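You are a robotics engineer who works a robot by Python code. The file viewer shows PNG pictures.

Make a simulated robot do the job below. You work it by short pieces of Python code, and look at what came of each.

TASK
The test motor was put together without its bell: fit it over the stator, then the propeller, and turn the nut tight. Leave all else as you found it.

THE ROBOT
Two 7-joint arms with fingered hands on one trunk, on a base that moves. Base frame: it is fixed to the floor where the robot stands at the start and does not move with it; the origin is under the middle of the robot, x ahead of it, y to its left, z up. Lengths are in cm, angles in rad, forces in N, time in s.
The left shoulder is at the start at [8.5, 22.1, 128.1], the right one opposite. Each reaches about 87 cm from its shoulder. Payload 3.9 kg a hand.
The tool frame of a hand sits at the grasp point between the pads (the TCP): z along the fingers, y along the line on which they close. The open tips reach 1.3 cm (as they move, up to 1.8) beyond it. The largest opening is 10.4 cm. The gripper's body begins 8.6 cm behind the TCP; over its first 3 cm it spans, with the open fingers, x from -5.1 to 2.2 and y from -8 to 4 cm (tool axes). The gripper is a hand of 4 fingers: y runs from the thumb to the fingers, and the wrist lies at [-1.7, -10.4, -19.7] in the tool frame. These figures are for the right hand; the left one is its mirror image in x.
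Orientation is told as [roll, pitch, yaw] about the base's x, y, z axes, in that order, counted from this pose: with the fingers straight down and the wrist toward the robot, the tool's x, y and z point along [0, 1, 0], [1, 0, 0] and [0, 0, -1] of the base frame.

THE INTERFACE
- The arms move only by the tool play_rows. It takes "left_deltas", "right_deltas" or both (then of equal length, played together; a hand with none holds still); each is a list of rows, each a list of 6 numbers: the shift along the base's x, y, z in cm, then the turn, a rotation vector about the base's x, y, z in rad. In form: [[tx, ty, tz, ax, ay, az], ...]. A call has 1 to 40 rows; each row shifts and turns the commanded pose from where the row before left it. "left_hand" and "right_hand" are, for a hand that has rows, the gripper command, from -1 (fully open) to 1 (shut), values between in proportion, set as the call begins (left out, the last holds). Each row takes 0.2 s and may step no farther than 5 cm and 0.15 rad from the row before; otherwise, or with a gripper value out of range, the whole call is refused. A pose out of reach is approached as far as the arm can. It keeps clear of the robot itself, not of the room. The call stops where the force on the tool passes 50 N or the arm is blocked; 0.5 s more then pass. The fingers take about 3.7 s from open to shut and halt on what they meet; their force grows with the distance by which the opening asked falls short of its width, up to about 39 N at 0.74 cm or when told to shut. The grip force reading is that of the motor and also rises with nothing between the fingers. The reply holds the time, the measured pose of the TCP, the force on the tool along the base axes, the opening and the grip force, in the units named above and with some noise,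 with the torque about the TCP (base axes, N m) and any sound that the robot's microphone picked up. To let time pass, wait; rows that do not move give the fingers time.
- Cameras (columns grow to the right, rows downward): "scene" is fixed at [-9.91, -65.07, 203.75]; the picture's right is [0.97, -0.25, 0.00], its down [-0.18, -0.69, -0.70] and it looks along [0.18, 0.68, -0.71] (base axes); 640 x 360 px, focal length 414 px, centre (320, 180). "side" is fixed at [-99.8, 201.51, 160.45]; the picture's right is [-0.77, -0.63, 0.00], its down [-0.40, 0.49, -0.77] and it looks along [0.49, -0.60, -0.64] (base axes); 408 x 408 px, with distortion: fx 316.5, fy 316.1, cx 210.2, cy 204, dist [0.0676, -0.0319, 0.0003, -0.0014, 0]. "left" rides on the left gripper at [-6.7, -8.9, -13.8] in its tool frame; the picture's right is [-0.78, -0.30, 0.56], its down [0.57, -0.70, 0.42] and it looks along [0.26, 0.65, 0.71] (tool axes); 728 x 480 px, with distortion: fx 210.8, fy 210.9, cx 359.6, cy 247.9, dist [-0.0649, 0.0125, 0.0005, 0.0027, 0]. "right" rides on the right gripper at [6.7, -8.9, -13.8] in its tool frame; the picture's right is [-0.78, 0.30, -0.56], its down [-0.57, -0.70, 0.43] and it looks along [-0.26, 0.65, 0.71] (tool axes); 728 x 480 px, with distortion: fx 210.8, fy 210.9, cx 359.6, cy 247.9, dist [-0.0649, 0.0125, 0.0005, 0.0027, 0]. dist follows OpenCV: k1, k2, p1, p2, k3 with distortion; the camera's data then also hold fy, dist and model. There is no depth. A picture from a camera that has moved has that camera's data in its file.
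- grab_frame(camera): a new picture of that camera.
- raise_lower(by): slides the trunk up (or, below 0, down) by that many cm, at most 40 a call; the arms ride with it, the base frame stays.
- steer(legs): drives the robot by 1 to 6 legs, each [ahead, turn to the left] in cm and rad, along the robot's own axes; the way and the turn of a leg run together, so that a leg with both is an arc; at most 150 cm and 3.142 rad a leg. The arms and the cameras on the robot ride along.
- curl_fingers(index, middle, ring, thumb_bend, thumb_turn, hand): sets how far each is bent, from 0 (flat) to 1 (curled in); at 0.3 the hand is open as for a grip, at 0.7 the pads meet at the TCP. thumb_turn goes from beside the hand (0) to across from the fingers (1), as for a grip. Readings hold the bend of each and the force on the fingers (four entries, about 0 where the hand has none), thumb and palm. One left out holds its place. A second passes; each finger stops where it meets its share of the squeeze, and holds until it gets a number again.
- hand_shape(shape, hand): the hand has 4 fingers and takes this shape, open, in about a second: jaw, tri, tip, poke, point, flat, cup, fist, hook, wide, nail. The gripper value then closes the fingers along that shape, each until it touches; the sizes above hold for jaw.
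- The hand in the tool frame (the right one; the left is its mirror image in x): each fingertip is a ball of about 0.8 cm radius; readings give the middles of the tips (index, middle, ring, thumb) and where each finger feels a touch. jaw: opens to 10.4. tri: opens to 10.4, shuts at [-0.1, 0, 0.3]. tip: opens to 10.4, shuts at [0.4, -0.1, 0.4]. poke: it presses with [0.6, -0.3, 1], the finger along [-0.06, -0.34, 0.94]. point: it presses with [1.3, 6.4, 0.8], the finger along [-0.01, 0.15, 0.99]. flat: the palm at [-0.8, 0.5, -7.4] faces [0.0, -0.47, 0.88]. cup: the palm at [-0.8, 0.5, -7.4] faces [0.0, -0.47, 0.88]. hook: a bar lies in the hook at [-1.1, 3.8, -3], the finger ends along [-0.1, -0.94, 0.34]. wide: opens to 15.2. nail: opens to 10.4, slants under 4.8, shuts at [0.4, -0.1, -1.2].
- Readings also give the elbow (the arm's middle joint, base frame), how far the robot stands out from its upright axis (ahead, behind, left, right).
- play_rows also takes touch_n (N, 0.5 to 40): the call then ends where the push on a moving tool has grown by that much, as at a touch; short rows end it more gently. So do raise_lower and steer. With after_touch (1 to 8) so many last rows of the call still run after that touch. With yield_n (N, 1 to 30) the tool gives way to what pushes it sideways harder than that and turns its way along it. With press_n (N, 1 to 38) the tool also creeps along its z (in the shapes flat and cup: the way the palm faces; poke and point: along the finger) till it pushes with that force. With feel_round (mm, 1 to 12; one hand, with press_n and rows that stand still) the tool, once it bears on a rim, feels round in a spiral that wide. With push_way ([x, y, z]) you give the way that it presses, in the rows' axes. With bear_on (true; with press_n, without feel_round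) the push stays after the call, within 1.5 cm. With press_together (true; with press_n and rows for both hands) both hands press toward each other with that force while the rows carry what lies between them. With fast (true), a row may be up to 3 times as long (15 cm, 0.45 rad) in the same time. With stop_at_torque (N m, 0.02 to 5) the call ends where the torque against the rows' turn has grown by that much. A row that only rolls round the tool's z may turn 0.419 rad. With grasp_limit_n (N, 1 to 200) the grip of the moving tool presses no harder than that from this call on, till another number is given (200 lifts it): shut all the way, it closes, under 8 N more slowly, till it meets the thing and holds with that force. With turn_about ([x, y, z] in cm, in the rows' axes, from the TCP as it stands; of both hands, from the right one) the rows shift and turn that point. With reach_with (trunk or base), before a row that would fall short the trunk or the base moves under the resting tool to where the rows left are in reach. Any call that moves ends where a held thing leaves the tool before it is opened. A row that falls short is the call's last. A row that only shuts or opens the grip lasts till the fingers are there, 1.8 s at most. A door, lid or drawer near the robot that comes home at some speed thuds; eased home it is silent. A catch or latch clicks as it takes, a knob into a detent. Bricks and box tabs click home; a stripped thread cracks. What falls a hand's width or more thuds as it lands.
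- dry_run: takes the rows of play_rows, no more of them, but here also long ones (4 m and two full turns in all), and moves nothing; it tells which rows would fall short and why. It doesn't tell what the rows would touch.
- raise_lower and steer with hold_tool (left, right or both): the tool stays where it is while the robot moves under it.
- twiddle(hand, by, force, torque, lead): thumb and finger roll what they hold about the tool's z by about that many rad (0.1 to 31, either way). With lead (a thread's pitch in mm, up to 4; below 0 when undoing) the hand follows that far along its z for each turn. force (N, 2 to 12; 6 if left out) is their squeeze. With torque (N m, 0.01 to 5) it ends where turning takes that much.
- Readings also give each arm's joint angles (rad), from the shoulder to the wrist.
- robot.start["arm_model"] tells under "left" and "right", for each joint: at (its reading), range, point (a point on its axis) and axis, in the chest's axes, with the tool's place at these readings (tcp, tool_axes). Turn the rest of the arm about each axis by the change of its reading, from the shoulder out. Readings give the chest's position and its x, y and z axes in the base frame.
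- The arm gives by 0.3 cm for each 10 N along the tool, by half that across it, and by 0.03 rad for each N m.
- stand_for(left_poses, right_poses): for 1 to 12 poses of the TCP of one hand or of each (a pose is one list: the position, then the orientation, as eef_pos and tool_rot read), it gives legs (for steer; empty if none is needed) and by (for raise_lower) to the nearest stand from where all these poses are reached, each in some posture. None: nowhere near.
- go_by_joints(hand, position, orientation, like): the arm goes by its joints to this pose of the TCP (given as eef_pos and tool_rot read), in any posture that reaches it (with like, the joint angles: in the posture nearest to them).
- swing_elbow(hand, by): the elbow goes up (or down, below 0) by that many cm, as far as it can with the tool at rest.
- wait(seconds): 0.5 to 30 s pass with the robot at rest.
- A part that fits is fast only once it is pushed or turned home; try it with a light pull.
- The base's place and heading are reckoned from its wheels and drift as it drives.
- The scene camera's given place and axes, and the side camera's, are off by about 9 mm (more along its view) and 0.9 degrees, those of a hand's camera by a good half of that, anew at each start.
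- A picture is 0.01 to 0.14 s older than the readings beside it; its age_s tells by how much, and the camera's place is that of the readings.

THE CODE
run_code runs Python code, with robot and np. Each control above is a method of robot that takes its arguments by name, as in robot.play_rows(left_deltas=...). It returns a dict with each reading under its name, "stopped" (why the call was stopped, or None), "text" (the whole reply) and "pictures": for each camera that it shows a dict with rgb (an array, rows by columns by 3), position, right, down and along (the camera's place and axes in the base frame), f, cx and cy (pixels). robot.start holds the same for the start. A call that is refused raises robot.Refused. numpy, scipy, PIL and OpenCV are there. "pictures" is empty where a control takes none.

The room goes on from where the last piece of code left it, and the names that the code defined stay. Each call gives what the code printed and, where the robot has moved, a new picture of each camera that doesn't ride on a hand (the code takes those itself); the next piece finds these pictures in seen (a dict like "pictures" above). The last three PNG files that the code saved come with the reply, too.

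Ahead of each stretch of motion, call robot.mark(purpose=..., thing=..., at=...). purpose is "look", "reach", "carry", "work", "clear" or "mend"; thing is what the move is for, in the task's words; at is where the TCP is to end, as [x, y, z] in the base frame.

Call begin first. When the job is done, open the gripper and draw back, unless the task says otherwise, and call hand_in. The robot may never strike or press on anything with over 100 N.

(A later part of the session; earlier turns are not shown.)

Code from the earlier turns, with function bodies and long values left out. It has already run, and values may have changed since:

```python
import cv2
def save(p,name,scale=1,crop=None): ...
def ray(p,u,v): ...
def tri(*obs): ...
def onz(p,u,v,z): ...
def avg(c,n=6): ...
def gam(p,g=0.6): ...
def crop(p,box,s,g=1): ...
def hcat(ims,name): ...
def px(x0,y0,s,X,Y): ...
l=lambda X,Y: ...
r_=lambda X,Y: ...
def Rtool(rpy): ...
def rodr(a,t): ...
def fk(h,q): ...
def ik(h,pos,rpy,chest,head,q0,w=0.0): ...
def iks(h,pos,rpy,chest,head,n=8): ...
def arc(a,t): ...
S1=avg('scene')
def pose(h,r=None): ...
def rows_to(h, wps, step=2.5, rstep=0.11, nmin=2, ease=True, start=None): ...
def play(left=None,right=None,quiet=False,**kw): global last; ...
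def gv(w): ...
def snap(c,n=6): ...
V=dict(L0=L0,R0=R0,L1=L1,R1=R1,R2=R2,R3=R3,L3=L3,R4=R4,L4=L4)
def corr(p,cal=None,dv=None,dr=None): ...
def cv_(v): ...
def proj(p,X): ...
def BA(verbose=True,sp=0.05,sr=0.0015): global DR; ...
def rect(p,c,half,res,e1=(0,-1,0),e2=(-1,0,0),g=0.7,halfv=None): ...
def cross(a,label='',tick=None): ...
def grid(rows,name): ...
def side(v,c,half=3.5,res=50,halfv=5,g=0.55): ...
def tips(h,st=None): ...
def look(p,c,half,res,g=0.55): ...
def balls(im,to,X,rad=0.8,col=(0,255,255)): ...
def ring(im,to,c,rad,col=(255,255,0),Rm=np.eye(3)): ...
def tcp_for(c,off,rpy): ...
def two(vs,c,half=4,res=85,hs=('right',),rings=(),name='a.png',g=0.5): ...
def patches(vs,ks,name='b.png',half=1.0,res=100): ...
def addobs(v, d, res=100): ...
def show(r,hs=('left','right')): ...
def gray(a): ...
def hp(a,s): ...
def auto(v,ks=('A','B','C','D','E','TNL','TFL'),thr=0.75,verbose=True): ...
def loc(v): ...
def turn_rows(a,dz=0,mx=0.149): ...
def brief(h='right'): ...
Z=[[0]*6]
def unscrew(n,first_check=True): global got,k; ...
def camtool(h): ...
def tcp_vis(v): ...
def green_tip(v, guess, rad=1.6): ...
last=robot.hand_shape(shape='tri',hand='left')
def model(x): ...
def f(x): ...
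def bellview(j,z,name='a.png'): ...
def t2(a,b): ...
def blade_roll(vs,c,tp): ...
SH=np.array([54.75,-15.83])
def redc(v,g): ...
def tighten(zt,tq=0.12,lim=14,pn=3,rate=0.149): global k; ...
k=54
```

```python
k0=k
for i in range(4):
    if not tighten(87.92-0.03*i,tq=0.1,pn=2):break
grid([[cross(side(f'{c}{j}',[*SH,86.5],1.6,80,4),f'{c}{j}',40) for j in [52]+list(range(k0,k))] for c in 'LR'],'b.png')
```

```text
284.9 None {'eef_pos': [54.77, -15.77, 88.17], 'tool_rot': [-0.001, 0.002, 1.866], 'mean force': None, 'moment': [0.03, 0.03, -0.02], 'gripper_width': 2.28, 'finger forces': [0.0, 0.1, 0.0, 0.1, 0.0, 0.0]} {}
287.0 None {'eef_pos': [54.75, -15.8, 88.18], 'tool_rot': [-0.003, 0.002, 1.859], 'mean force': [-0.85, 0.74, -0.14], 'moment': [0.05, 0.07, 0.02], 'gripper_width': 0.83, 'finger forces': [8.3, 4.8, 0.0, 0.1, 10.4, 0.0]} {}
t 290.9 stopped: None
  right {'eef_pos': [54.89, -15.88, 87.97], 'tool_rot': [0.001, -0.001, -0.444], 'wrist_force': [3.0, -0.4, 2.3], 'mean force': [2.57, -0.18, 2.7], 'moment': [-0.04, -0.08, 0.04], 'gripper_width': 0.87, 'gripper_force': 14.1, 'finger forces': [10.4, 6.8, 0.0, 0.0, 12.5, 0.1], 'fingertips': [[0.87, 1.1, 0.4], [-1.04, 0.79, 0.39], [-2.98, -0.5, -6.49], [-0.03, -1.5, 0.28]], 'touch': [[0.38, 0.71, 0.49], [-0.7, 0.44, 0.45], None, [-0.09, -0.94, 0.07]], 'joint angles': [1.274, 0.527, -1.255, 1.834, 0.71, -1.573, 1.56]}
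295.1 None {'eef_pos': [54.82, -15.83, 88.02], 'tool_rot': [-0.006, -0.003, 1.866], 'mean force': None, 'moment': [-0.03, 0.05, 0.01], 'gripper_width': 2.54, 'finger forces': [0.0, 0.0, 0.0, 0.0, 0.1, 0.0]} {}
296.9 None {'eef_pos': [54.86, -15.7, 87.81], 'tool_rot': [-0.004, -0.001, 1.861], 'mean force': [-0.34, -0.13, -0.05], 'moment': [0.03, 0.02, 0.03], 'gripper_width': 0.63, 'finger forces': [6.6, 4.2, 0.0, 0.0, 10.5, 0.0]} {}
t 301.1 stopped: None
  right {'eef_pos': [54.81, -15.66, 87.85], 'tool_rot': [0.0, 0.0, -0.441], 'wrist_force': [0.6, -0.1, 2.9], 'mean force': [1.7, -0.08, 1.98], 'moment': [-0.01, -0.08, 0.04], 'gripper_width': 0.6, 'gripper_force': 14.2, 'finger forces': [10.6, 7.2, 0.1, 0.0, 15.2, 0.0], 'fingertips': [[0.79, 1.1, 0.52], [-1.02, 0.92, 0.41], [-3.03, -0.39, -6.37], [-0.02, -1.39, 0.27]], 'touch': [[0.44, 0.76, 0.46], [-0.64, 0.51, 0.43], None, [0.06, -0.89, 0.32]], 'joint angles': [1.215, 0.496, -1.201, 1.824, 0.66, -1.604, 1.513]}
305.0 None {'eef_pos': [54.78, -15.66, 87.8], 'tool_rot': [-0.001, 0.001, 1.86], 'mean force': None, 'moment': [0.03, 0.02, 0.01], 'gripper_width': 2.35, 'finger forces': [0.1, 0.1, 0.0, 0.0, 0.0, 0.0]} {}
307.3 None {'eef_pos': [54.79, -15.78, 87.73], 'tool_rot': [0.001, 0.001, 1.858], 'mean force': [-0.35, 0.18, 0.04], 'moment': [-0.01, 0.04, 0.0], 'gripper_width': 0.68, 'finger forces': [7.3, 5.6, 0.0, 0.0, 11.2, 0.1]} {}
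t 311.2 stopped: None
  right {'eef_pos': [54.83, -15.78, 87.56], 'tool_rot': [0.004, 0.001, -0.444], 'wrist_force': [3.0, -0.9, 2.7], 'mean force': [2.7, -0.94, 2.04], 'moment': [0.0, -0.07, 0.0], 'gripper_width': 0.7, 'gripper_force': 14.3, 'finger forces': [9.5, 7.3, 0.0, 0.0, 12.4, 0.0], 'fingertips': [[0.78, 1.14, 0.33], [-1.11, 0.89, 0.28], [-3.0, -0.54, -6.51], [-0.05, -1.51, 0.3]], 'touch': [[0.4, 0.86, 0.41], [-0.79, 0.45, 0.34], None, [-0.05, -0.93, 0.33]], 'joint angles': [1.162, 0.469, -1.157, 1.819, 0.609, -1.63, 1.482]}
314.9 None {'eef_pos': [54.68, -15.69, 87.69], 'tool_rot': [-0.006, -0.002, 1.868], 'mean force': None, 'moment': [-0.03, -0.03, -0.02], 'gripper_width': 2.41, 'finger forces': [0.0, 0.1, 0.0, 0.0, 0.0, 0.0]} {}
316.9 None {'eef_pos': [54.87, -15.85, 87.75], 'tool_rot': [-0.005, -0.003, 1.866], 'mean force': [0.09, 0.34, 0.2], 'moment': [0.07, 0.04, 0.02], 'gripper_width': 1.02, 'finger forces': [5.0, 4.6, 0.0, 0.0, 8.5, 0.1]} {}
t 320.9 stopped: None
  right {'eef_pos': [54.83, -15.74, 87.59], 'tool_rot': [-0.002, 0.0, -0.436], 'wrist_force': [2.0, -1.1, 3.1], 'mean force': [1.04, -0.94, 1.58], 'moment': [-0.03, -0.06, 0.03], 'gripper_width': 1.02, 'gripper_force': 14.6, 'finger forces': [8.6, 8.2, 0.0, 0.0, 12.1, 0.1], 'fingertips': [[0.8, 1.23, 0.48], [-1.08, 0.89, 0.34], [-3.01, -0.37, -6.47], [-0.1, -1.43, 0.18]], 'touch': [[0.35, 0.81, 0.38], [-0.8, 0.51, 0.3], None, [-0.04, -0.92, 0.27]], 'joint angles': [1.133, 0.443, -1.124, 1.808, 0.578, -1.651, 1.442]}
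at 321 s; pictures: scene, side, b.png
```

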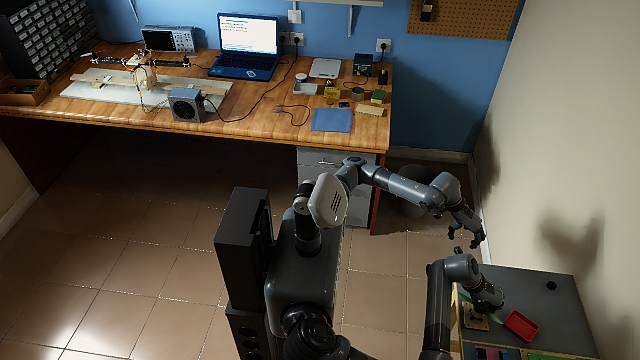

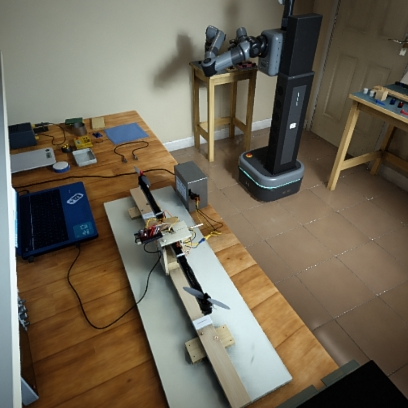

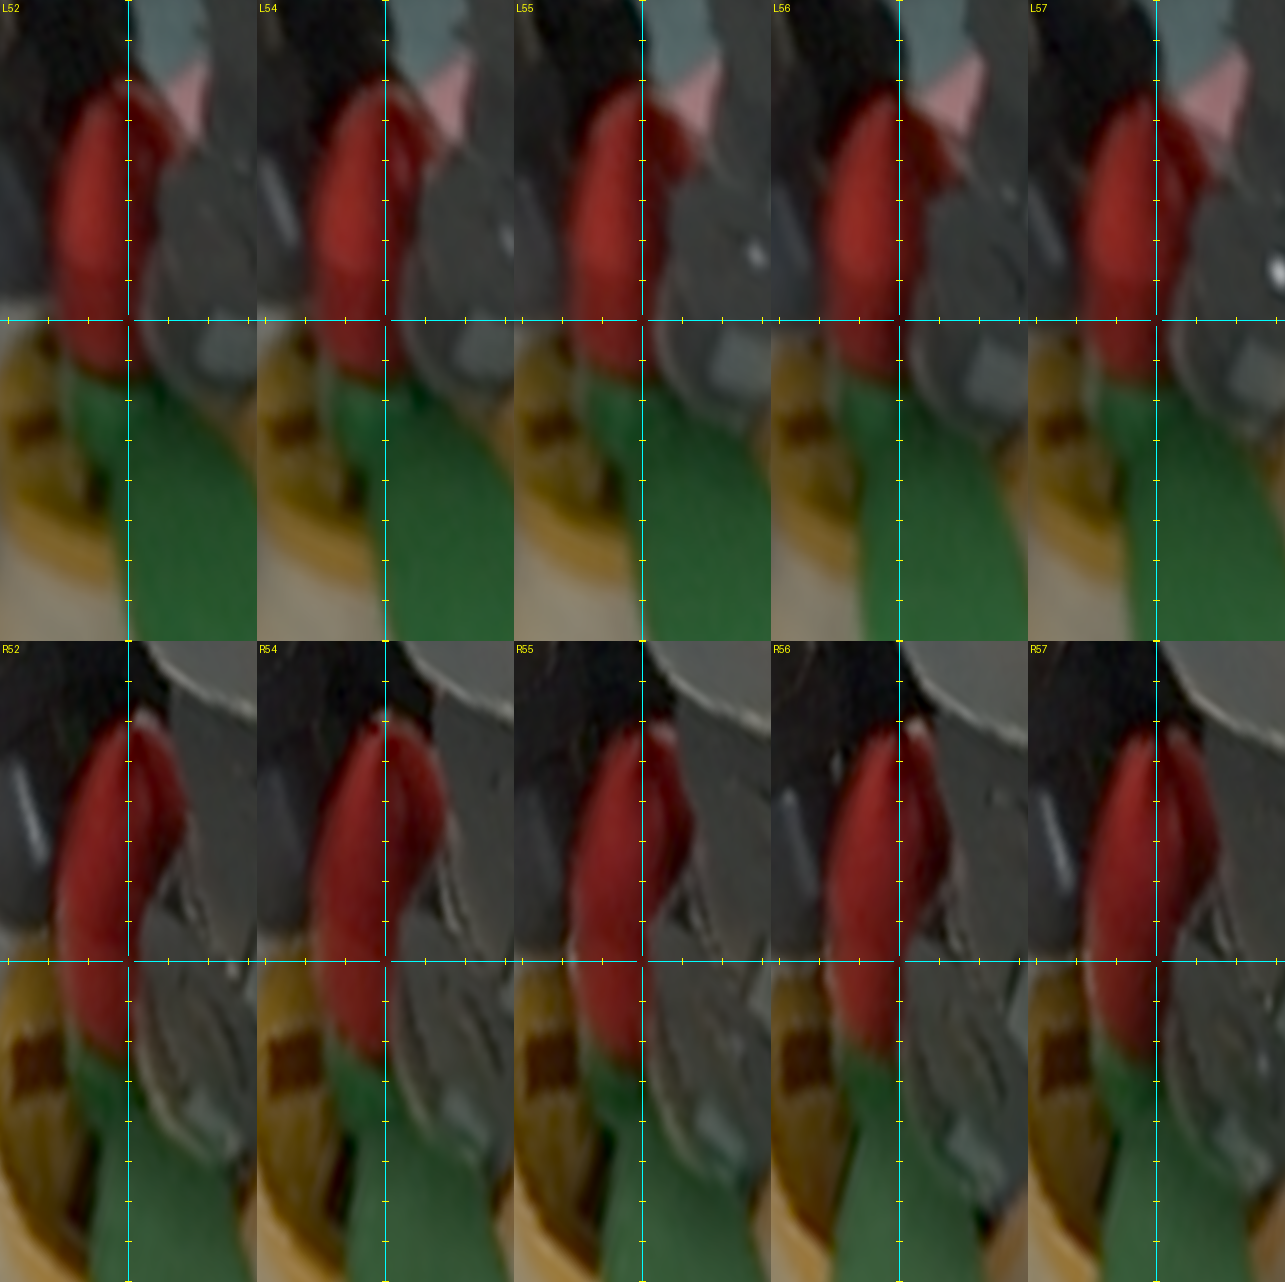

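```python
def tighten(zt,tq=0.1,lim=14,rate=0.149,dz=None):
    global k
    zc=last['right_eef_pos'][2]-0.033*(last.get('right_mean force') or [0,0,0])[2]
    if dz is None: dz=np.clip(0.5*(zt-zc),-0.15,0.25)
    play(right=Z+turn_rows(1.86-last['right_tool_rot'][2],dz,0.25),right_hand=gv(2.4),quiet=True);brief()
    if last['stopped']:return
    play(right=Z*4,right_hand=1,grasp_limit_n=lim,quiet=True);brief()
    if last['stopped'] or last['right_finger forces'][4]<3:return
    play(right=turn_rows(-2.3,-0.035,rate)+Z*2,stop_at_torque=tq)
    V[f'R{k}']=snap('right',4);V[f'L{k}']=snap('left',4);auto(f'R{k}',verbose=False);auto(f'L{k}',verbose=False);k+=1
    return not last['stopped']
k0=k
for i in range(3):
    if not tighten(87.82,dz=0.18 if i==0 else None):break
grid([[cross(side(f'{c}{j}',[*SH,86.5],1.6,80,4),f'{c}{j}',40) for j in [52,57]+list(range(k0,k))] for c in 'LR'],'b.png')
```

```text
324.8 None {'eef_pos': [54.74, -15.73, 87.63], 'tool_rot': [-0.002, 0.002, 1.861], 'mean force': None, 'moment': [-0.01, -0.04, 0.01], 'gripper_width': 2.55, 'finger forces': [0.1, 0.0, 0.0, 0.0, 0.0, 0.1]} {}
327.1 None {'eef_pos': [54.78, -15.76, 87.61], 'tool_rot': [-0.002, 0.0, 1.861], 'mean force': [-0.39, 0.75, -0.04], 'moment': [0.04, 0.01, 0.03], 'gripper_width': 0.87, 'finger forces': [6.7, 6.0, 0.0, 0.1, 9.9, 0.1]} {}
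t 331.1 stopped: None
  right {'eef_pos': [54.87, -15.82, 87.63], 'tool_rot': [0.0, -0.001, -0.447], 'wrist_force': [3.4, -0.1, -0.1], 'mean force': [2.8, -0.65, 0.09], 'moment': [0.0, 0.01, -0.01], 'gripper_width': 0.8, 'gripper_force': 13.5, 'finger forces': [8.2, 7.6, 0.1, 0.0, 11.7, 0.1], 'fingertips': [[0.72, 1.09, 0.41], [-1.09, 0.88, 0.35], [-3.01, -0.37, -6.45], [0.09, -1.55, 0.13]], 'touch': [[0.38, 0.79, 0.37], [-0.71, 0.49, 0.42], None, [0.14, -0.87, 0.19]], 'joint angles': [1.159, 0.461, -1.147, 1.813, 0.604, -1.644, 1.473]}
334.8 None {'eef_pos': [54.77, -15.78, 87.76], 'tool_rot': [-0.002, -0.003, 1.862], 'mean force': None, 'moment': [-0.03, -0.01, -0.03], 'gripper_width': 2.49, 'finger forces': [0.1, 0.0, 0.0, 0.1, 0.0, 0.0]} {}
336.8 None {'eef_pos': [54.76, -15.83, 87.73], 'tool_rot': [0.0, 0.0, 1.871], 'mean force': [0.17, -0.44, -0.09], 'moment': [-0.01, 0.01, 0.0], 'gripper_width': 0.96, 'finger forces': [4.3, 4.9, 0.0, 0.0, 10.1, 0.0]} {}
t 340.9 stopped: None
  right {'eef_pos': [54.73, -15.69, 87.73], 'tool_rot': [-0.006, 0.0, -0.436], 'wrist_force': [0.8, -0.8, 0.5], 'mean force': [1.36, 0.28, -0.35], 'moment': [-0.01, -0.02, 0.01], 'gripper_width': 0.9, 'gripper_force': 10.0, 'finger forces': [5.5, 5.7, 0.1, 0.0, 9.6, 0.0], 'fingertips': [[0.81, 1.16, 0.36], [-1.05, 0.95, 0.38], [-3.0, -0.37, -6.45], [-0.01, -1.51, 0.29]], 'touch': [[0.44, 0.85, 0.37], [-0.7, 0.6, 0.45], None, [-0.04, -1.01, 0.15]], 'joint angles': [1.19, 0.478, -1.175, 1.819, 0.635, -1.625, 1.485]}
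344.6 None {'eef_pos': [54.69, -15.81, 87.77], 'tool_rot': [-0.001, 0.002, 1.867], 'mean force': None, 'moment': [-0.02, -0.01, 0.01], 'gripper_width': 2.43, 'finger forces': [0.0, 0.0, 0.1, 0.0, 0.0, 0.0]} {}
346.8 None {'eef_pos': [54.68, -15.85, 87.75], 'tool_rot': [0.001, 0.003, 1.865], 'mean force': [-0.47, -0.24, -0.11], 'moment': [0.01, 0.01, 0.04], 'gripper_width': 0.9, 'finger forces': [6.0, 4.1, 0.1, 0.0, 10.1, 0.1]} {}
t 351.0 stopped: None
  right {'eef_pos': [54.78, -15.89, 87.74], 'tool_rot': [-0.004, 0.002, -0.436], 'wrist_force': [0.9, 2.2, 0.3], 'mean force': [1.57, 1.08, 0.39], 'moment': [-0.01, -0.03, 0.02], 'gripper_width': 0.75, 'gripper_force': 13.9, 'finger forces': [8.4, 6.4, 0.0, 0.0, 13.4, 0.0], 'fingertips': [[0.89, 1.2, 0.47], [-1.08, 0.96, 0.4], [-2.93, -0.53, -6.47], [-0.05, -1.4, 0.32]], 'touch': [[0.4, 0.85, 0.37], [-0.71, 0.6, 0.43], None, [-0.05, -0.79, 0.19]], 'joint angles': [1.225, 0.504, -1.21, 1.829, 0.668, -1.599, 1.518]}
at 351 s; pictures: scene, side, b.png
```

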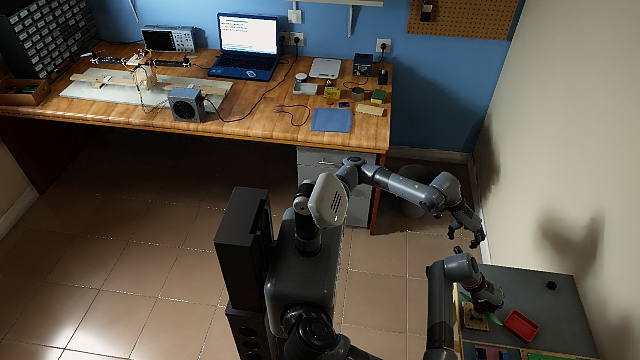

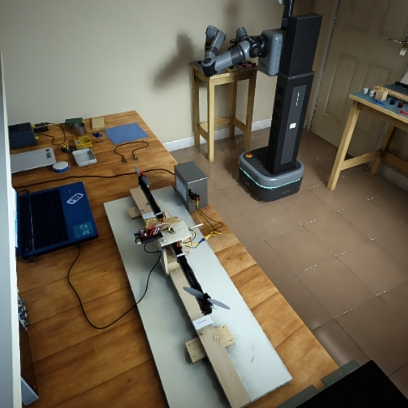

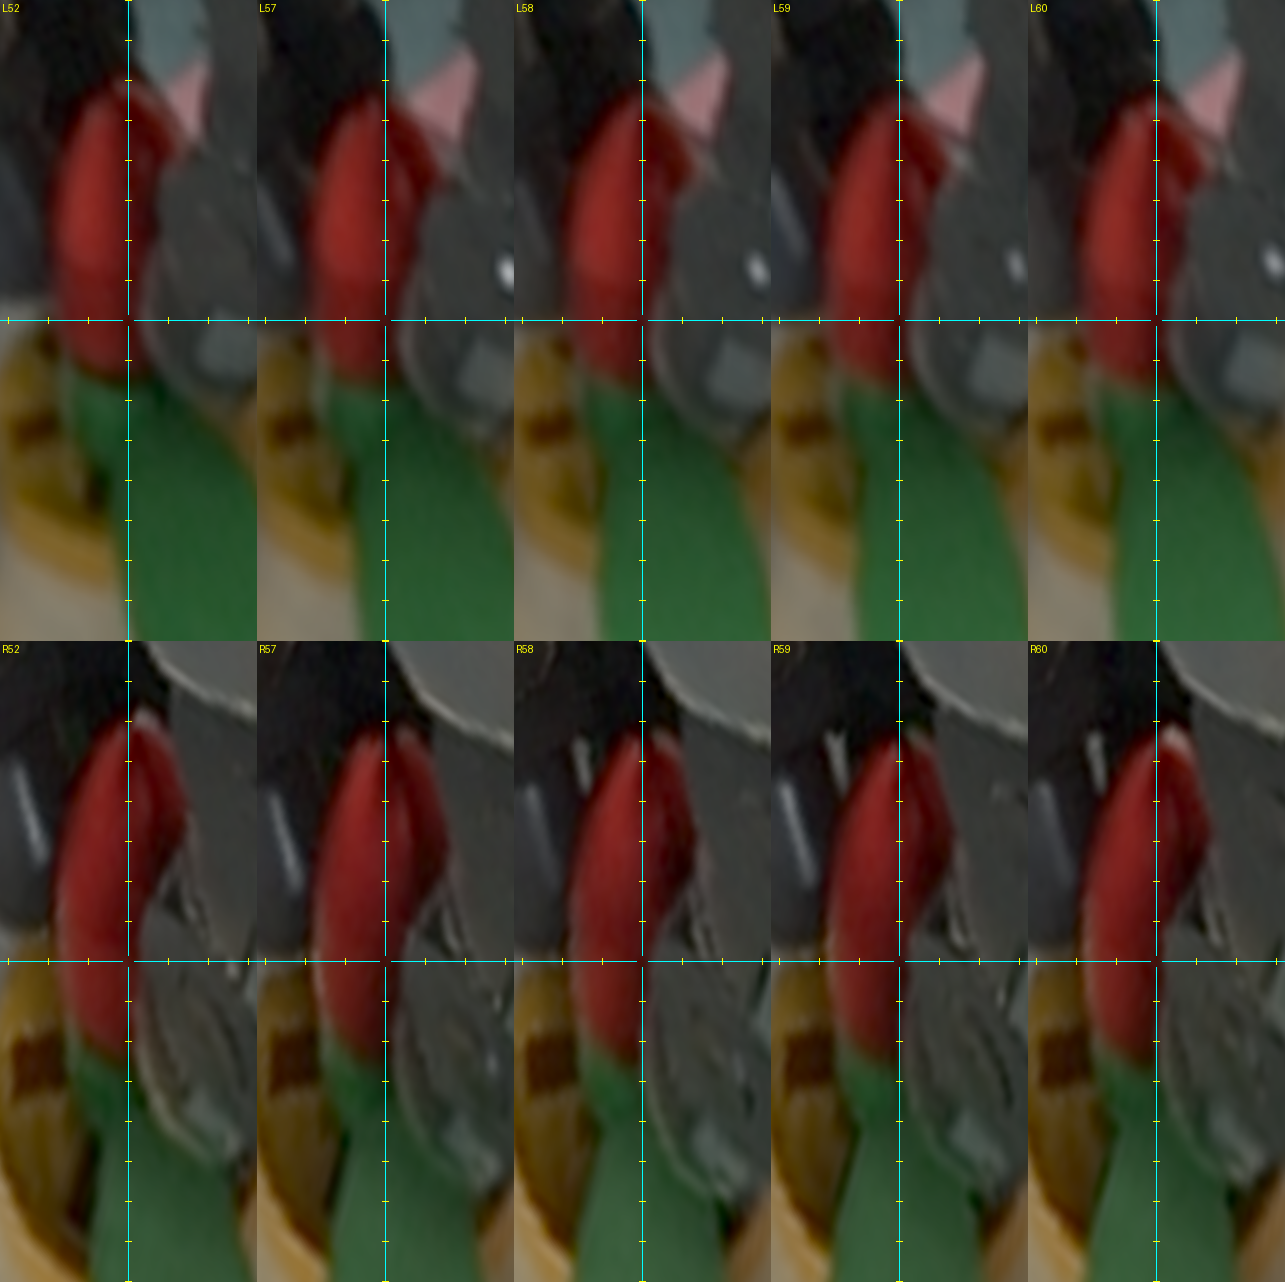

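```python
def shift(ref,v,box,ch):
    f={'r':lambda a:a[...,0]-a[...,1],'y':lambda a:a[...,1]}[ch]
    A=f(side(ref,[*SH,86.5],2.5,80,4,0.8)).astype(np.float32);B=f(side(v,[*SH,86.5],2.5,80,4,0.8)).astype(np.float32)
    x0,y0,x1,y1=box;T=A[y0:y1,x0:x1];I=B[y0-45:y1+45,x0-12:x1+12]
    m=cv2.matchTemplate(I,T,cv2.TM_CCOEFF_NORMED);m=cv2.resize(m,None,fx=4,fy=4,interpolation=cv2.INTER_CUBIC);j,i=np.unravel_index(m.argmax(),m.shape)
    return np.array([((i+.5)/4-.5-12)/8,-((j+.5)/4-.5-45)/8])
for j in [7,11,13,14,15,16,17,18,19,20,21,51,52,53,54,55,56,57,58,59,60]:
    o=[shift(c+'55',f'{c}{j}',(110,70,200,310),'r') for c in'LR']
    b=[shift(c+'55',f'{c}{j}',(50,390,140,470),'y') for c in'LR'] if j>50 else [np.zeros(2)]*2
    print(j,'mm',o[0].round(2),o[1].round(2),'bell',b[0].round(2),b[1].round(2),'net',round(float((o[0]+o[1]-b[0]-b[1])[1]/2),2))
print(last['text'])
```

```text
7 mm [-0.08 -2.92] [-0.3  -1.11] bell [0. 0.] [0. 0.] net -2.02
11 mm [ 0.08 -2.08] [-0.11 -1.45] bell [0. 0.] [0. 0.] net -1.77
13 mm [-0.02 -1.7 ] [-0.2  -0.77] bell [0. 0.] [0. 0.] net -1.23
14 mm [ 0.02 -1.67] [ 0.05 -0.36] bell [0. 0.] [0. 0.] net -1.02
15 mm [ 0.14 -1.17] [-0.17  0.17] bell [0. 0.] [0. 0.] net -0.5
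16 mm [-0.08 -0.45] [0.17 0.42] bell [0. 0.] [0. 0.] net -0.02
17 mm [0.2  0.08] [-0.02  0.42] bell [0. 0.] [0. 0.] net 0.25
18 mm [0.2  0.45] [-0.11  1.2 ] bell [0. 0.] [0. 0.] net 0.83
19 mm [0.11 1.08] [0.05 2.42] bell [0. 0.] [0. 0.] net 1.75
20 mm [0.08 1.2 ] [-0.2   1.58] bell [0. 0.] [0. 0.] net 1.39
21 mm [0.17 1.14] [0.05 2.89] bell [0. 0.] [0. 0.] net 2.02
51 mm [-0.02  0.55] [-0.17  1.95] bell [ 0.08 -0.05] [0.08 0.3 ] net 1.12
52 mm [-0.27  0.39] [-0.11  0.45] bell [-0.08 -0.2 ] [ 0.08 -0.23] net 0.64
53 mm [-0.02  0.33] [0.05 1.42] bell [ 0.17 -0.2 ] [ 0.17 -0.17] net 1.06
54 mm [0.11 0.08] [-0.05  0.83] bell [ 0.17 -0.3 ] [ 0.05 -0.08] net 0.64
55 mm [-0.02 -0.02] [-0.02 -0.05] bell [-0.02 -0.02] [-0.02 -0.02] net -0.02
56 mm [-0.17 -0.45] [-0.17  0.17] bell [-0.33 -0.05] [-0.2   0.33] net -0.28
57 mm [-0.17 -0.89] [ 0.08 -0.02] bell [-0.39 -0.08] [0.02 0.27] net -0.55
58 mm [ 0.08 -1.33] [ 0.2  -0.45] bell [-0.05 -0.05] [-0.02 -0.05] net -0.84
59 mm [-0.05 -1.89] [ 0.2  -0.86] bell [-0.14 -0.11] [0.14 0.3 ] net -1.47
60 mm [ 0.02 -1.67] [-0.17 -1.58] bell [-0.08 -0.08] [-0.05  0.48] net -1.83
t: 351.0
left_eef_pos: [58.76, 4.99, 91.85]
left_tool_rot: [0.003, -0.001, -0.707]
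left_wrist_force: [-0.3, -0.2, -0.1]
left_mean force: [0.04, 0.17, 0.13]
left_moment: [-0.01, 0.01, 0.01]
left_gripper_width: 5.16
left_gripper_force: 0.1
left_shape: tri
left_bend: [0.51, 0.5, 0.95, 0.5, 1.0]
left_finger forces: [0.0, 0.0, 0.0, 0.0, 0.0, 0.0]
left_fingertips: [[-1.02, 3.34, 0.36], [1.1, 3.33, 0.44], [3.03, -0.71, -5.43], [0.0, -3.55, 0.33]]
left_joint angles: [0.194, 1.192, -0.058, 2.29, 1.075, -1.335, 0.475]
left_elbow: [32.11, 39.48, 98.9]
right_eef_pos: [54.78, -15.89, 87.74]
right_tool_rot: [-0.004, 0.002, -0.436]
right_wrist_force: [0.9, 2.2, 0.3]
right_mean force: [1.57, 1.08, 0.39]
right_moment: [-0.01, -0.03, 0.02]
right_gripper_width: 0.75
right_gripper_force: 13.9
right_shape: tri
right_bend: [0.66, 0.68, 1.0, 0.66, 1.0]
right_finger forces: [8.4, 6.4, 0.0, 0.0, 13.4, 0.0]
right_fingertips: [[0.89, 1.2, 0.47], [-1.08, 0.96, 0.4], [-2.93, -0.53, -6.47], [-0.05, -1.4, 0.32]]
right_touch: [[0.4, 0.85, 0.37], [-0.71, 0.6, 0.43], -, [-0.05, -0.79, 0.19]]
right_joint angles: [1.225, 0.504, -1.21, 1.829, 0.668, -1.599, 1.518]
right_elbow: [22.67, -39.55, 102.7]
right joints allow a turn about the tool's z of: [1.92, -2.793]
trunk travel left (down, up): [-54.2, 39.8]
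robot x, y, heading: [-0.12, -0.27, -0.405]
stands out: [61.6, 24.3, 56.8, 32.8]
chest position: [0.1, -0.06, 108.94]
chest axes: [[0.9177, -0.3973, -0.0003], [0.3973, 0.9177, -0.0004], [0.0004, 0.0003, 1.0]]
at 351 s; pictures: none, as the robot has not moved
```

```python
def hts(js):
    for j in js:
        o=[shift(c+'55',f'{c}{j}',(110,70,200,310),'r') for c in'LR']
        b=[shift(c+'55',f'{c}{j}',(50,390,140,470),'y') for c in'LR']
        print(j,'mm',o[0].round(2),o[1].round(2),'bell',b[0].round(2),b[1].round(2),'net',round(float((o[0]+o[1]-b[0]-b[1])[1]/2),2))
k0=k
for i in range(3):
    if not tighten(87.72-0.03*i,tq=0.09):break
hts(range(k0,k))
grid([[cross(side(f'{c}{j}',[*SH,86.5],1.6,80,4),f'{c}{j}',40) for j in [52,60]+list(range(k0,k))] for c in 'LR'],'b.png')
```

```text
354.7 None {'eef_pos': [54.78, -15.61, 87.79], 'tool_rot': [-0.005, -0.004, 1.857], 'mean force': None, 'moment': [-0.02, 0.01, 0.05], 'gripper_width': 2.3, 'finger forces': [0.0, 0.0, 0.0, 0.1, 0.0, 0.0]} {}
356.8 None {'eef_pos': [54.64, -15.66, 87.78], 'tool_rot': [-0.003, -0.002, 1.855], 'mean force': [-1.1, 0.87, 0.14], 'moment': [0.02, 0.02, 0.01], 'gripper_width': 0.74, 'finger forces': [9.9, 6.0, 0.0, 0.1, 12.5, 0.0]} {}
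t 360.7 stopped: None
  right {'eef_pos': [54.93, -15.82, 87.77], 'tool_rot': [0.002, -0.002, -0.446], 'wrist_force': [4.5, 0.5, 0.1], 'mean force': [3.96, 0.12, 0.15], 'moment': [0.0, -0.09, 0.03], 'gripper_width': 0.72, 'gripper_force': 13.8, 'finger forces': [11.2, 6.4, 0.1, 0.0, 12.4, 0.0], 'fingertips': [[0.76, 1.02, 0.51], [-1.04, 0.93, 0.34], [-3.05, -0.35, -6.4], [0.04, -1.54, 0.16]], 'touch': [[0.41, 0.71, 0.54], [-0.77, 0.52, 0.32], None, [-0.04, -1.06, 0.14]], 'joint angles': [1.255, 0.518, -1.241, 1.833, 0.691, -1.58, 1.553]}
364.4 None {'eef_pos': [54.84, -15.63, 87.84], 'tool_rot': [-0.006, -0.004, 1.87], 'mean force': None, 'moment': [0.01, 0.0, 0.02], 'gripper_width': 2.53, 'finger forces': [0.0, 0.0, 0.1, 0.1, 0.1, 0.0]} {}
367.0 None {'eef_pos': [54.87, -15.68, 87.8], 'tool_rot': [-0.003, -0.002, 1.867], 'mean force': [0.13, -0.56, 0.15], 'moment': [0.01, 0.07, 0.0], 'gripper_width': 1.26, 'finger forces': [5.7, 5.0, 0.0, 0.0, 11.5, 0.0]} {}
t 371.7 stopped: stopped in row 18 (right hand): the torque grew by the amount asked; the commanded pose is now the measured one
  right {'eef_pos': [54.89, -15.74, 87.74], 'tool_rot': [-0.004, -0.001, -0.405], 'wrist_force': [-1.3, -0.3, 0.7], 'moment': [-0.01, -0.02, 0.06], 'gripper_width': 1.13, 'gripper_force': 14.4, 'finger forces': [8.5, 6.6, 0.0, 0.0, 11.1, 0.0], 'fingertips': [[0.84, 1.14, 0.21], [-1.15, 0.99, 0.4], [-2.93, -0.43, -6.49], [-0.1, -1.43, 0.2]], 'touch': [[0.53, 0.65, 0.25], [-0.72, 0.66, 0.38], None, [-0.15, -0.78, 0.09]], 'joint angles': [1.29, 0.545, -1.274, 1.843, 0.726, -1.536, 1.541]}
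   {'stopped in row 18 (right hand)': 'the torque grew by the amount asked; the commanded pose is now the measured one'}
61 mm [-0.02 -2.61] [-0.05 -1.42] bell [-0.08 -0.08] [-0.05  0.33] net -2.14
62 mm [ 0.17 -3.05] [ 0.2  -1.42] bell [-0.2  -0.14] [-0.08  0.7 ] net -2.52
at 372 s; pictures: scene, side, b.png
```

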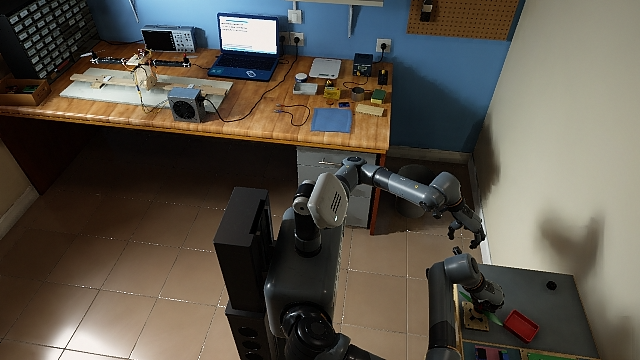

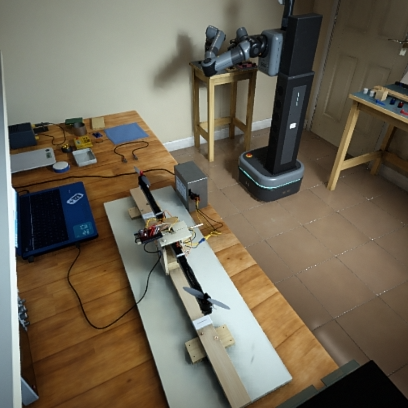

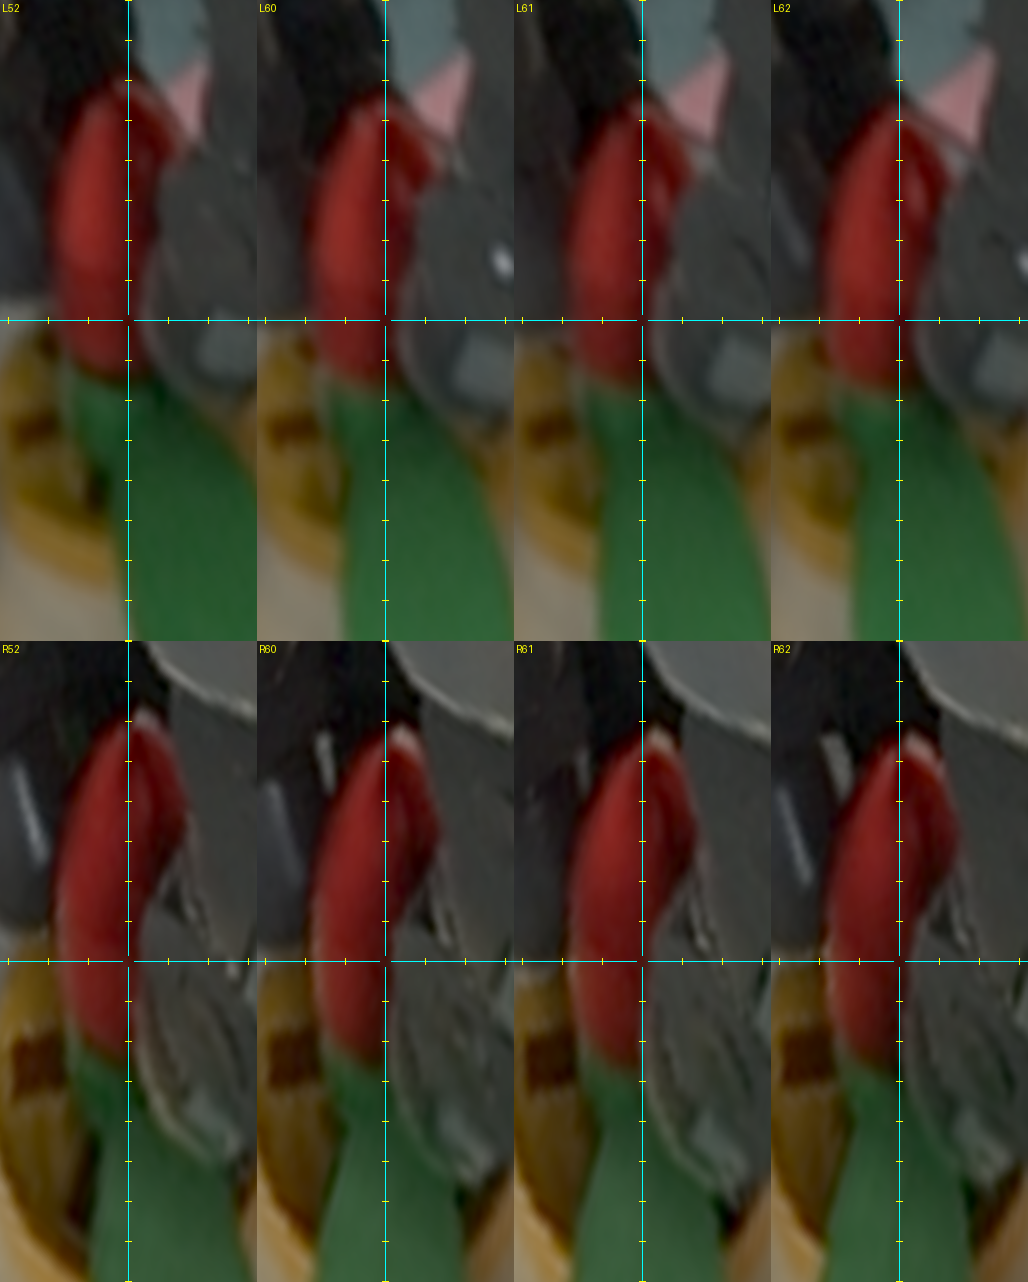

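```python
play(right=Z*2+[[0,0,0,0,0,-0.035]]*8+Z*2,right_hand=1,grasp_limit_n=24,stop_at_torque=0.14)
V[f'R{k}']=snap('right',4);V[f'L{k}']=snap('left',4);auto(f'R{k}',verbose=False);auto(f'L{k}',verbose=False);k+=1
hts([k-1])
two([f'L{k-1}',f'R{k-1}'],[*SH,86.5],half=4,res=85,hs=(),g=0.45)
```

```text
t 375.0 stopped: None
  right {'eef_pos': [54.9, -15.74, 87.71], 'tool_rot': [-0.002, -0.003, -0.686], 'wrist_force': [-0.6, -0.2, -0.1], 'mean force': [-0.59, 0.45, 0.28], 'moment': [0.03, -0.05, 0.21], 'gripper_width': 0.83, 'gripper_force': 23.9, 'finger forces': [16.5, 15.4, 0.0, 0.0, 22.1, 0.0], 'fingertips': [[0.84, 1.14, 0.21], [-1.15, 0.99, 0.4], [-2.93, -0.43, -6.49], [-0.1, -1.43, 0.2]], 'touch': [[0.46, 0.83, 0.34], [-0.6, 0.64, 0.43], None, [0.0, -0.78, 0.16]], 'joint angles': [1.299, 0.443, -1.264, 1.763, 0.721, -1.726, 1.768]}
63 mm [-0.89 -3.05] [ 0.33 -2.58] bell [-0.02 -0.33] [ 0.64 -4.7 ] net -0.3
at 375 s; pictures: scene, side, a.png
```

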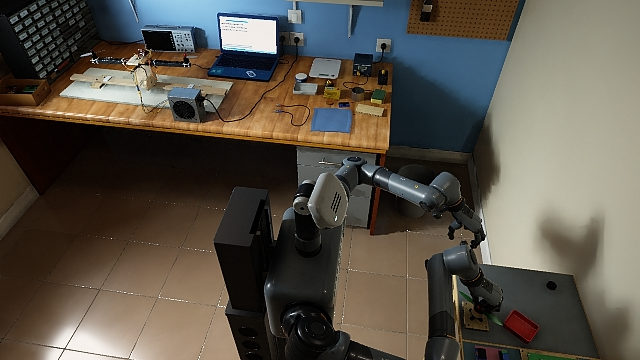

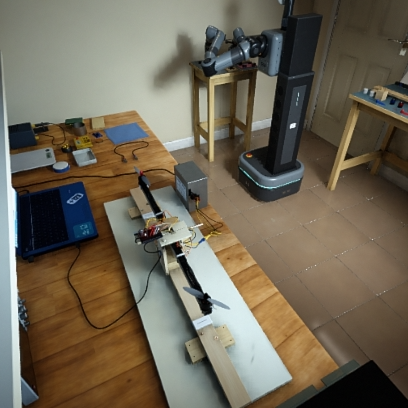

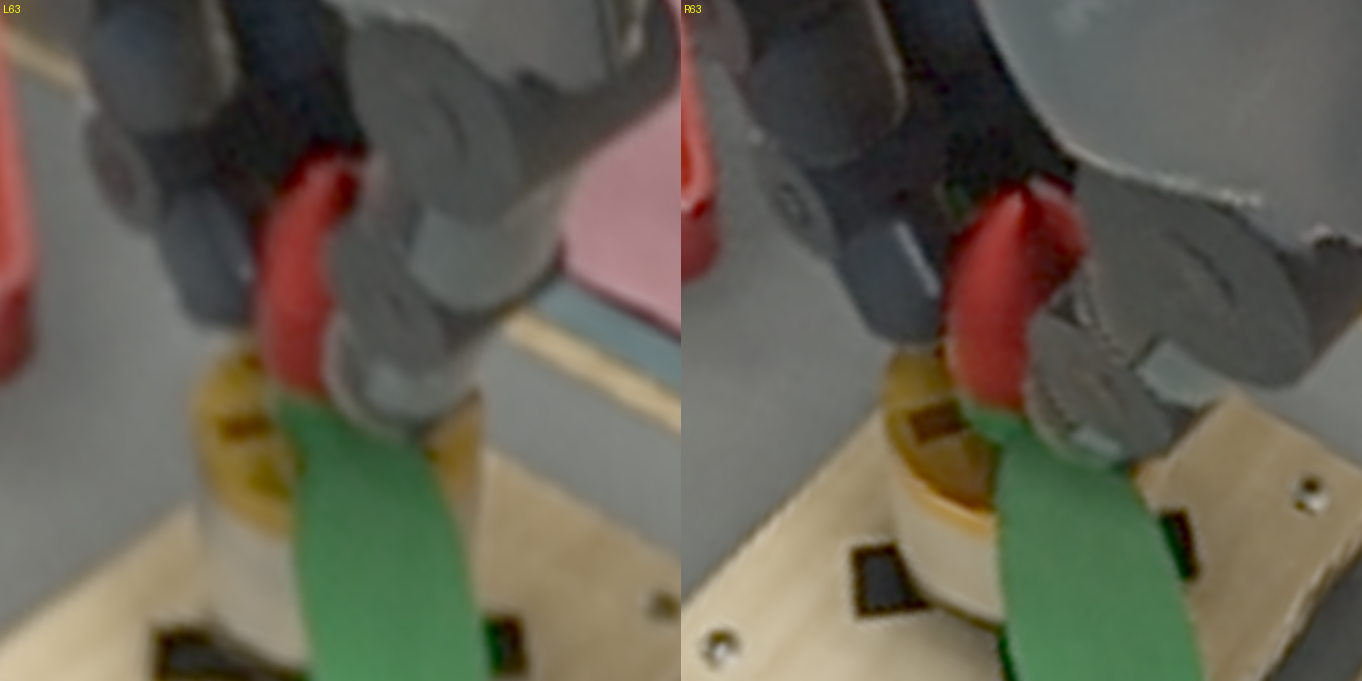

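```python
play(right=Z+[[0,0,0,0,0,-0.035]]*7+Z*2,right_hand=1,grasp_limit_n=32,stop_at_torque=0.16)
V[f'R{k}']=snap('right',4);V[f'L{k}']=snap('left',4);auto(f'R{k}',verbose=False);auto(f'L{k}',verbose=False);k+=1
two([f'L{k-1}',f'R{k-1}'],[*SH,86.5],half=4,res=85,hs=(),g=0.45)
print([l for l in last['text'].split('\n') if not l.startswith(('left_','right_'))])
```

```text
t 377.6 stopped: stopped in row 7 (right hand): the torque grew by the amount asked; the commanded pose is now the measured one
  right {'eef_pos': [54.94, -15.69, 87.72], 'tool_rot': [0.0, -0.01, -0.859], 'wrist_force': [3.2, -0.1, 0.4], 'moment': [-0.06, -0.1, 0.3], 'gripper_width': 0.66, 'gripper_force': 31.6, 'finger forces': [25.8, 18.9, 0.1, 0.0, 30.2, 0.0], 'fingertips': [[0.82, 1.08, 0.4], [-1.15, 0.99, 0.4], [-2.93, -0.43, -6.49], [-0.24, -1.26, 0.19]], 'touch': [[0.41, 0.84, 0.34], [-0.72, 0.77, 0.48], None, [-0.16, -0.65, 0.06]], 'joint angles': [1.314, 0.38, -1.262, 1.698, 0.737, -1.831, 1.908]}
   {'stopped in row 7 (right hand)': 'the torque grew by the amount asked; the commanded pose is now the measured one'}
['t: 377.6', "right joints allow a turn about the tool's z of: [1.396, -3.316]", 'trunk travel left (down, up): [-54.2, 39.8]', 'robot x, y, heading: [-0.13, -0.27, -0.405]', 'stands out: [61.1, 24.2, 56.8, 30.4]', 'chest position: [0.23, 0.01, 108.94]', 'chest axes: [[0.9176, -0.3975, -0.0006], [0.3975, 0.9176, -0.0003], [0.0007, 0.0, 1.0]]', 'stopped in row 7 (right hand): the torque grew by the amount asked; the commanded pose is now the measured one']
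at 378 s; pictures: scene, side, a.png
```

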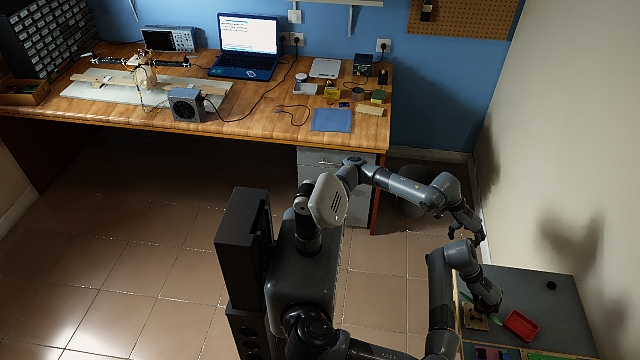

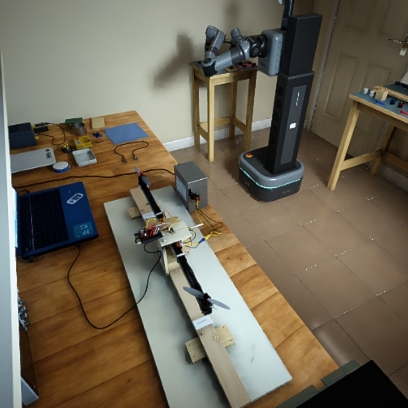

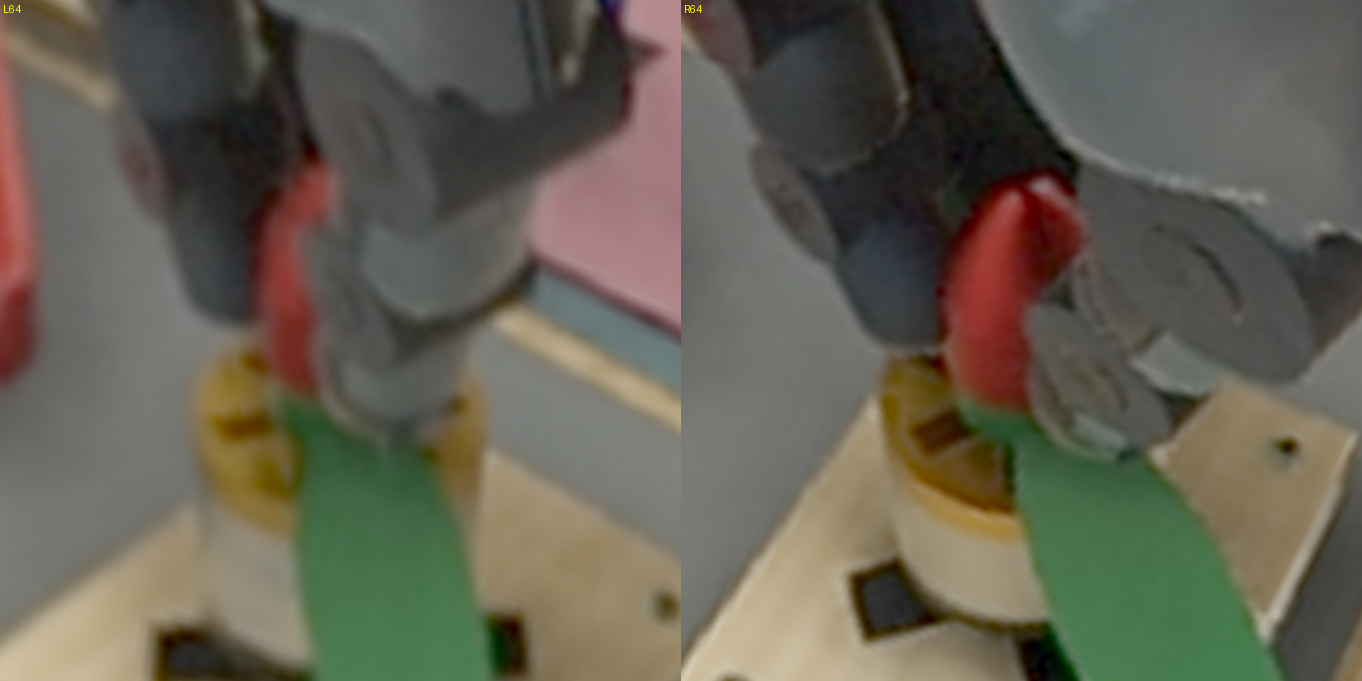

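```python
robot.mark(purpose='clear',thing='nut',at=[49,-33,98])
p0,r0=pose('right')
rows=Z*4+[[0,0,0.3,0,0,0],[0,0,0.7,0,0,0]]+rows_to('right',[(p0+[0,0,5],[0,0,-0.8]),([53.5,-21,96.5],[0,0,-0.45]),([49,-33,98],[0,0,0.2])],step=2.2,start=(p0+[0,0,1],r0))
print(len(rows),robot.dry_run(right_deltas=rows)['text'])
play(right=rows,right_hand=-1,left=Z,left_hand=-1)
V['R70']=snap('right',8);V['L70']=snap('left',8);auto('R70');auto('L70');S2=avg('scene')
two(['L70','R70'],[*SH,85.5],half=8.5,res=40,hs=(),g=0.6)
grid([[cross(side(v,[*SH,85.5],2.5,70,4.5),v,35) for v in ['L4','L70','R70']]],'b.png')
hcat([crop(S1,(445,255,610,360),4.3,.8),crop(S2,(445,255,610,360),4.3,.8)],'c.png')
```

```text
21 every row is in reach
right fingertips at the last pose, as now bent (base frame): [[49.7, -32.1, 97.6], [50.1, -33.9, 97.6], [49.1, -36.0, 104.5], [47.6, -33.5, 97.8]]
t 384.9 stopped: None
  left {'eef_pos': [58.81, 4.93, 92.02], 'tool_rot': [0.005, -0.001, -0.707], 'wrist_force': [-1.0, 0.6, 0.0], 'moment': [0.01, 0.01, 0.01], 'gripper_width': 9.56, 'gripper_force': 0.0, 'finger forces': [0.0, 0.0, 0.0, 0.0, 0.0, 0.0], 'fingertips': [[-1.21, 5.71, 0.32], [1.06, 5.98, 0.41], [3.03, -0.71, -5.43], [0.04, -5.99, 0.02]], 'joint angles': [0.194, 1.192, -0.058, 2.29, 1.075, -1.335, 0.475]}
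  right {'eef_pos': [48.83, -33.0, 97.99], 'tool_rot': [-0.002, 0.001, 0.189], 'wrist_force': [-0.6, 0.1, 0.9], 'moment': [0.0, 0.01, 0.04], 'gripper_width': 9.55, 'gripper_force': 0.0, 'finger forces': [0.0, 0.1, 0.0, 0.1, 0.1, 0.0], 'fingertips': [[1.27, 5.52, 0.44], [-1.1, 6.03, 0.34], [-3.01, -0.75, -5.41], [-0.05, -6.07, 0.09]], 'joint angles': [1.098, 1.173, -0.829, 2.077, 1.292, -1.201, 0.546]}
R70 {'B': [-4.5, -5.0, 0.92], 'C': [-2.0, -5.5, 0.87], 'D': [-4.0, -3.0, 0.83], 'E': [-5.0, 1.0, 0.76], 'TNL': [-1.0, -4.0, 0.85], 'TFL': [-8.5, -8.0, 0.97]}
L70 {'B': [0.5, -5.0, 0.98], 'C': [4.5, -7.0, 0.91], 'E': [7.0, -13.5, 0.87], 'TNL': [-3.5, -7.5, 1.0]}
at 399 s; pictures: scene, side, a.png, b.png, c.png
```

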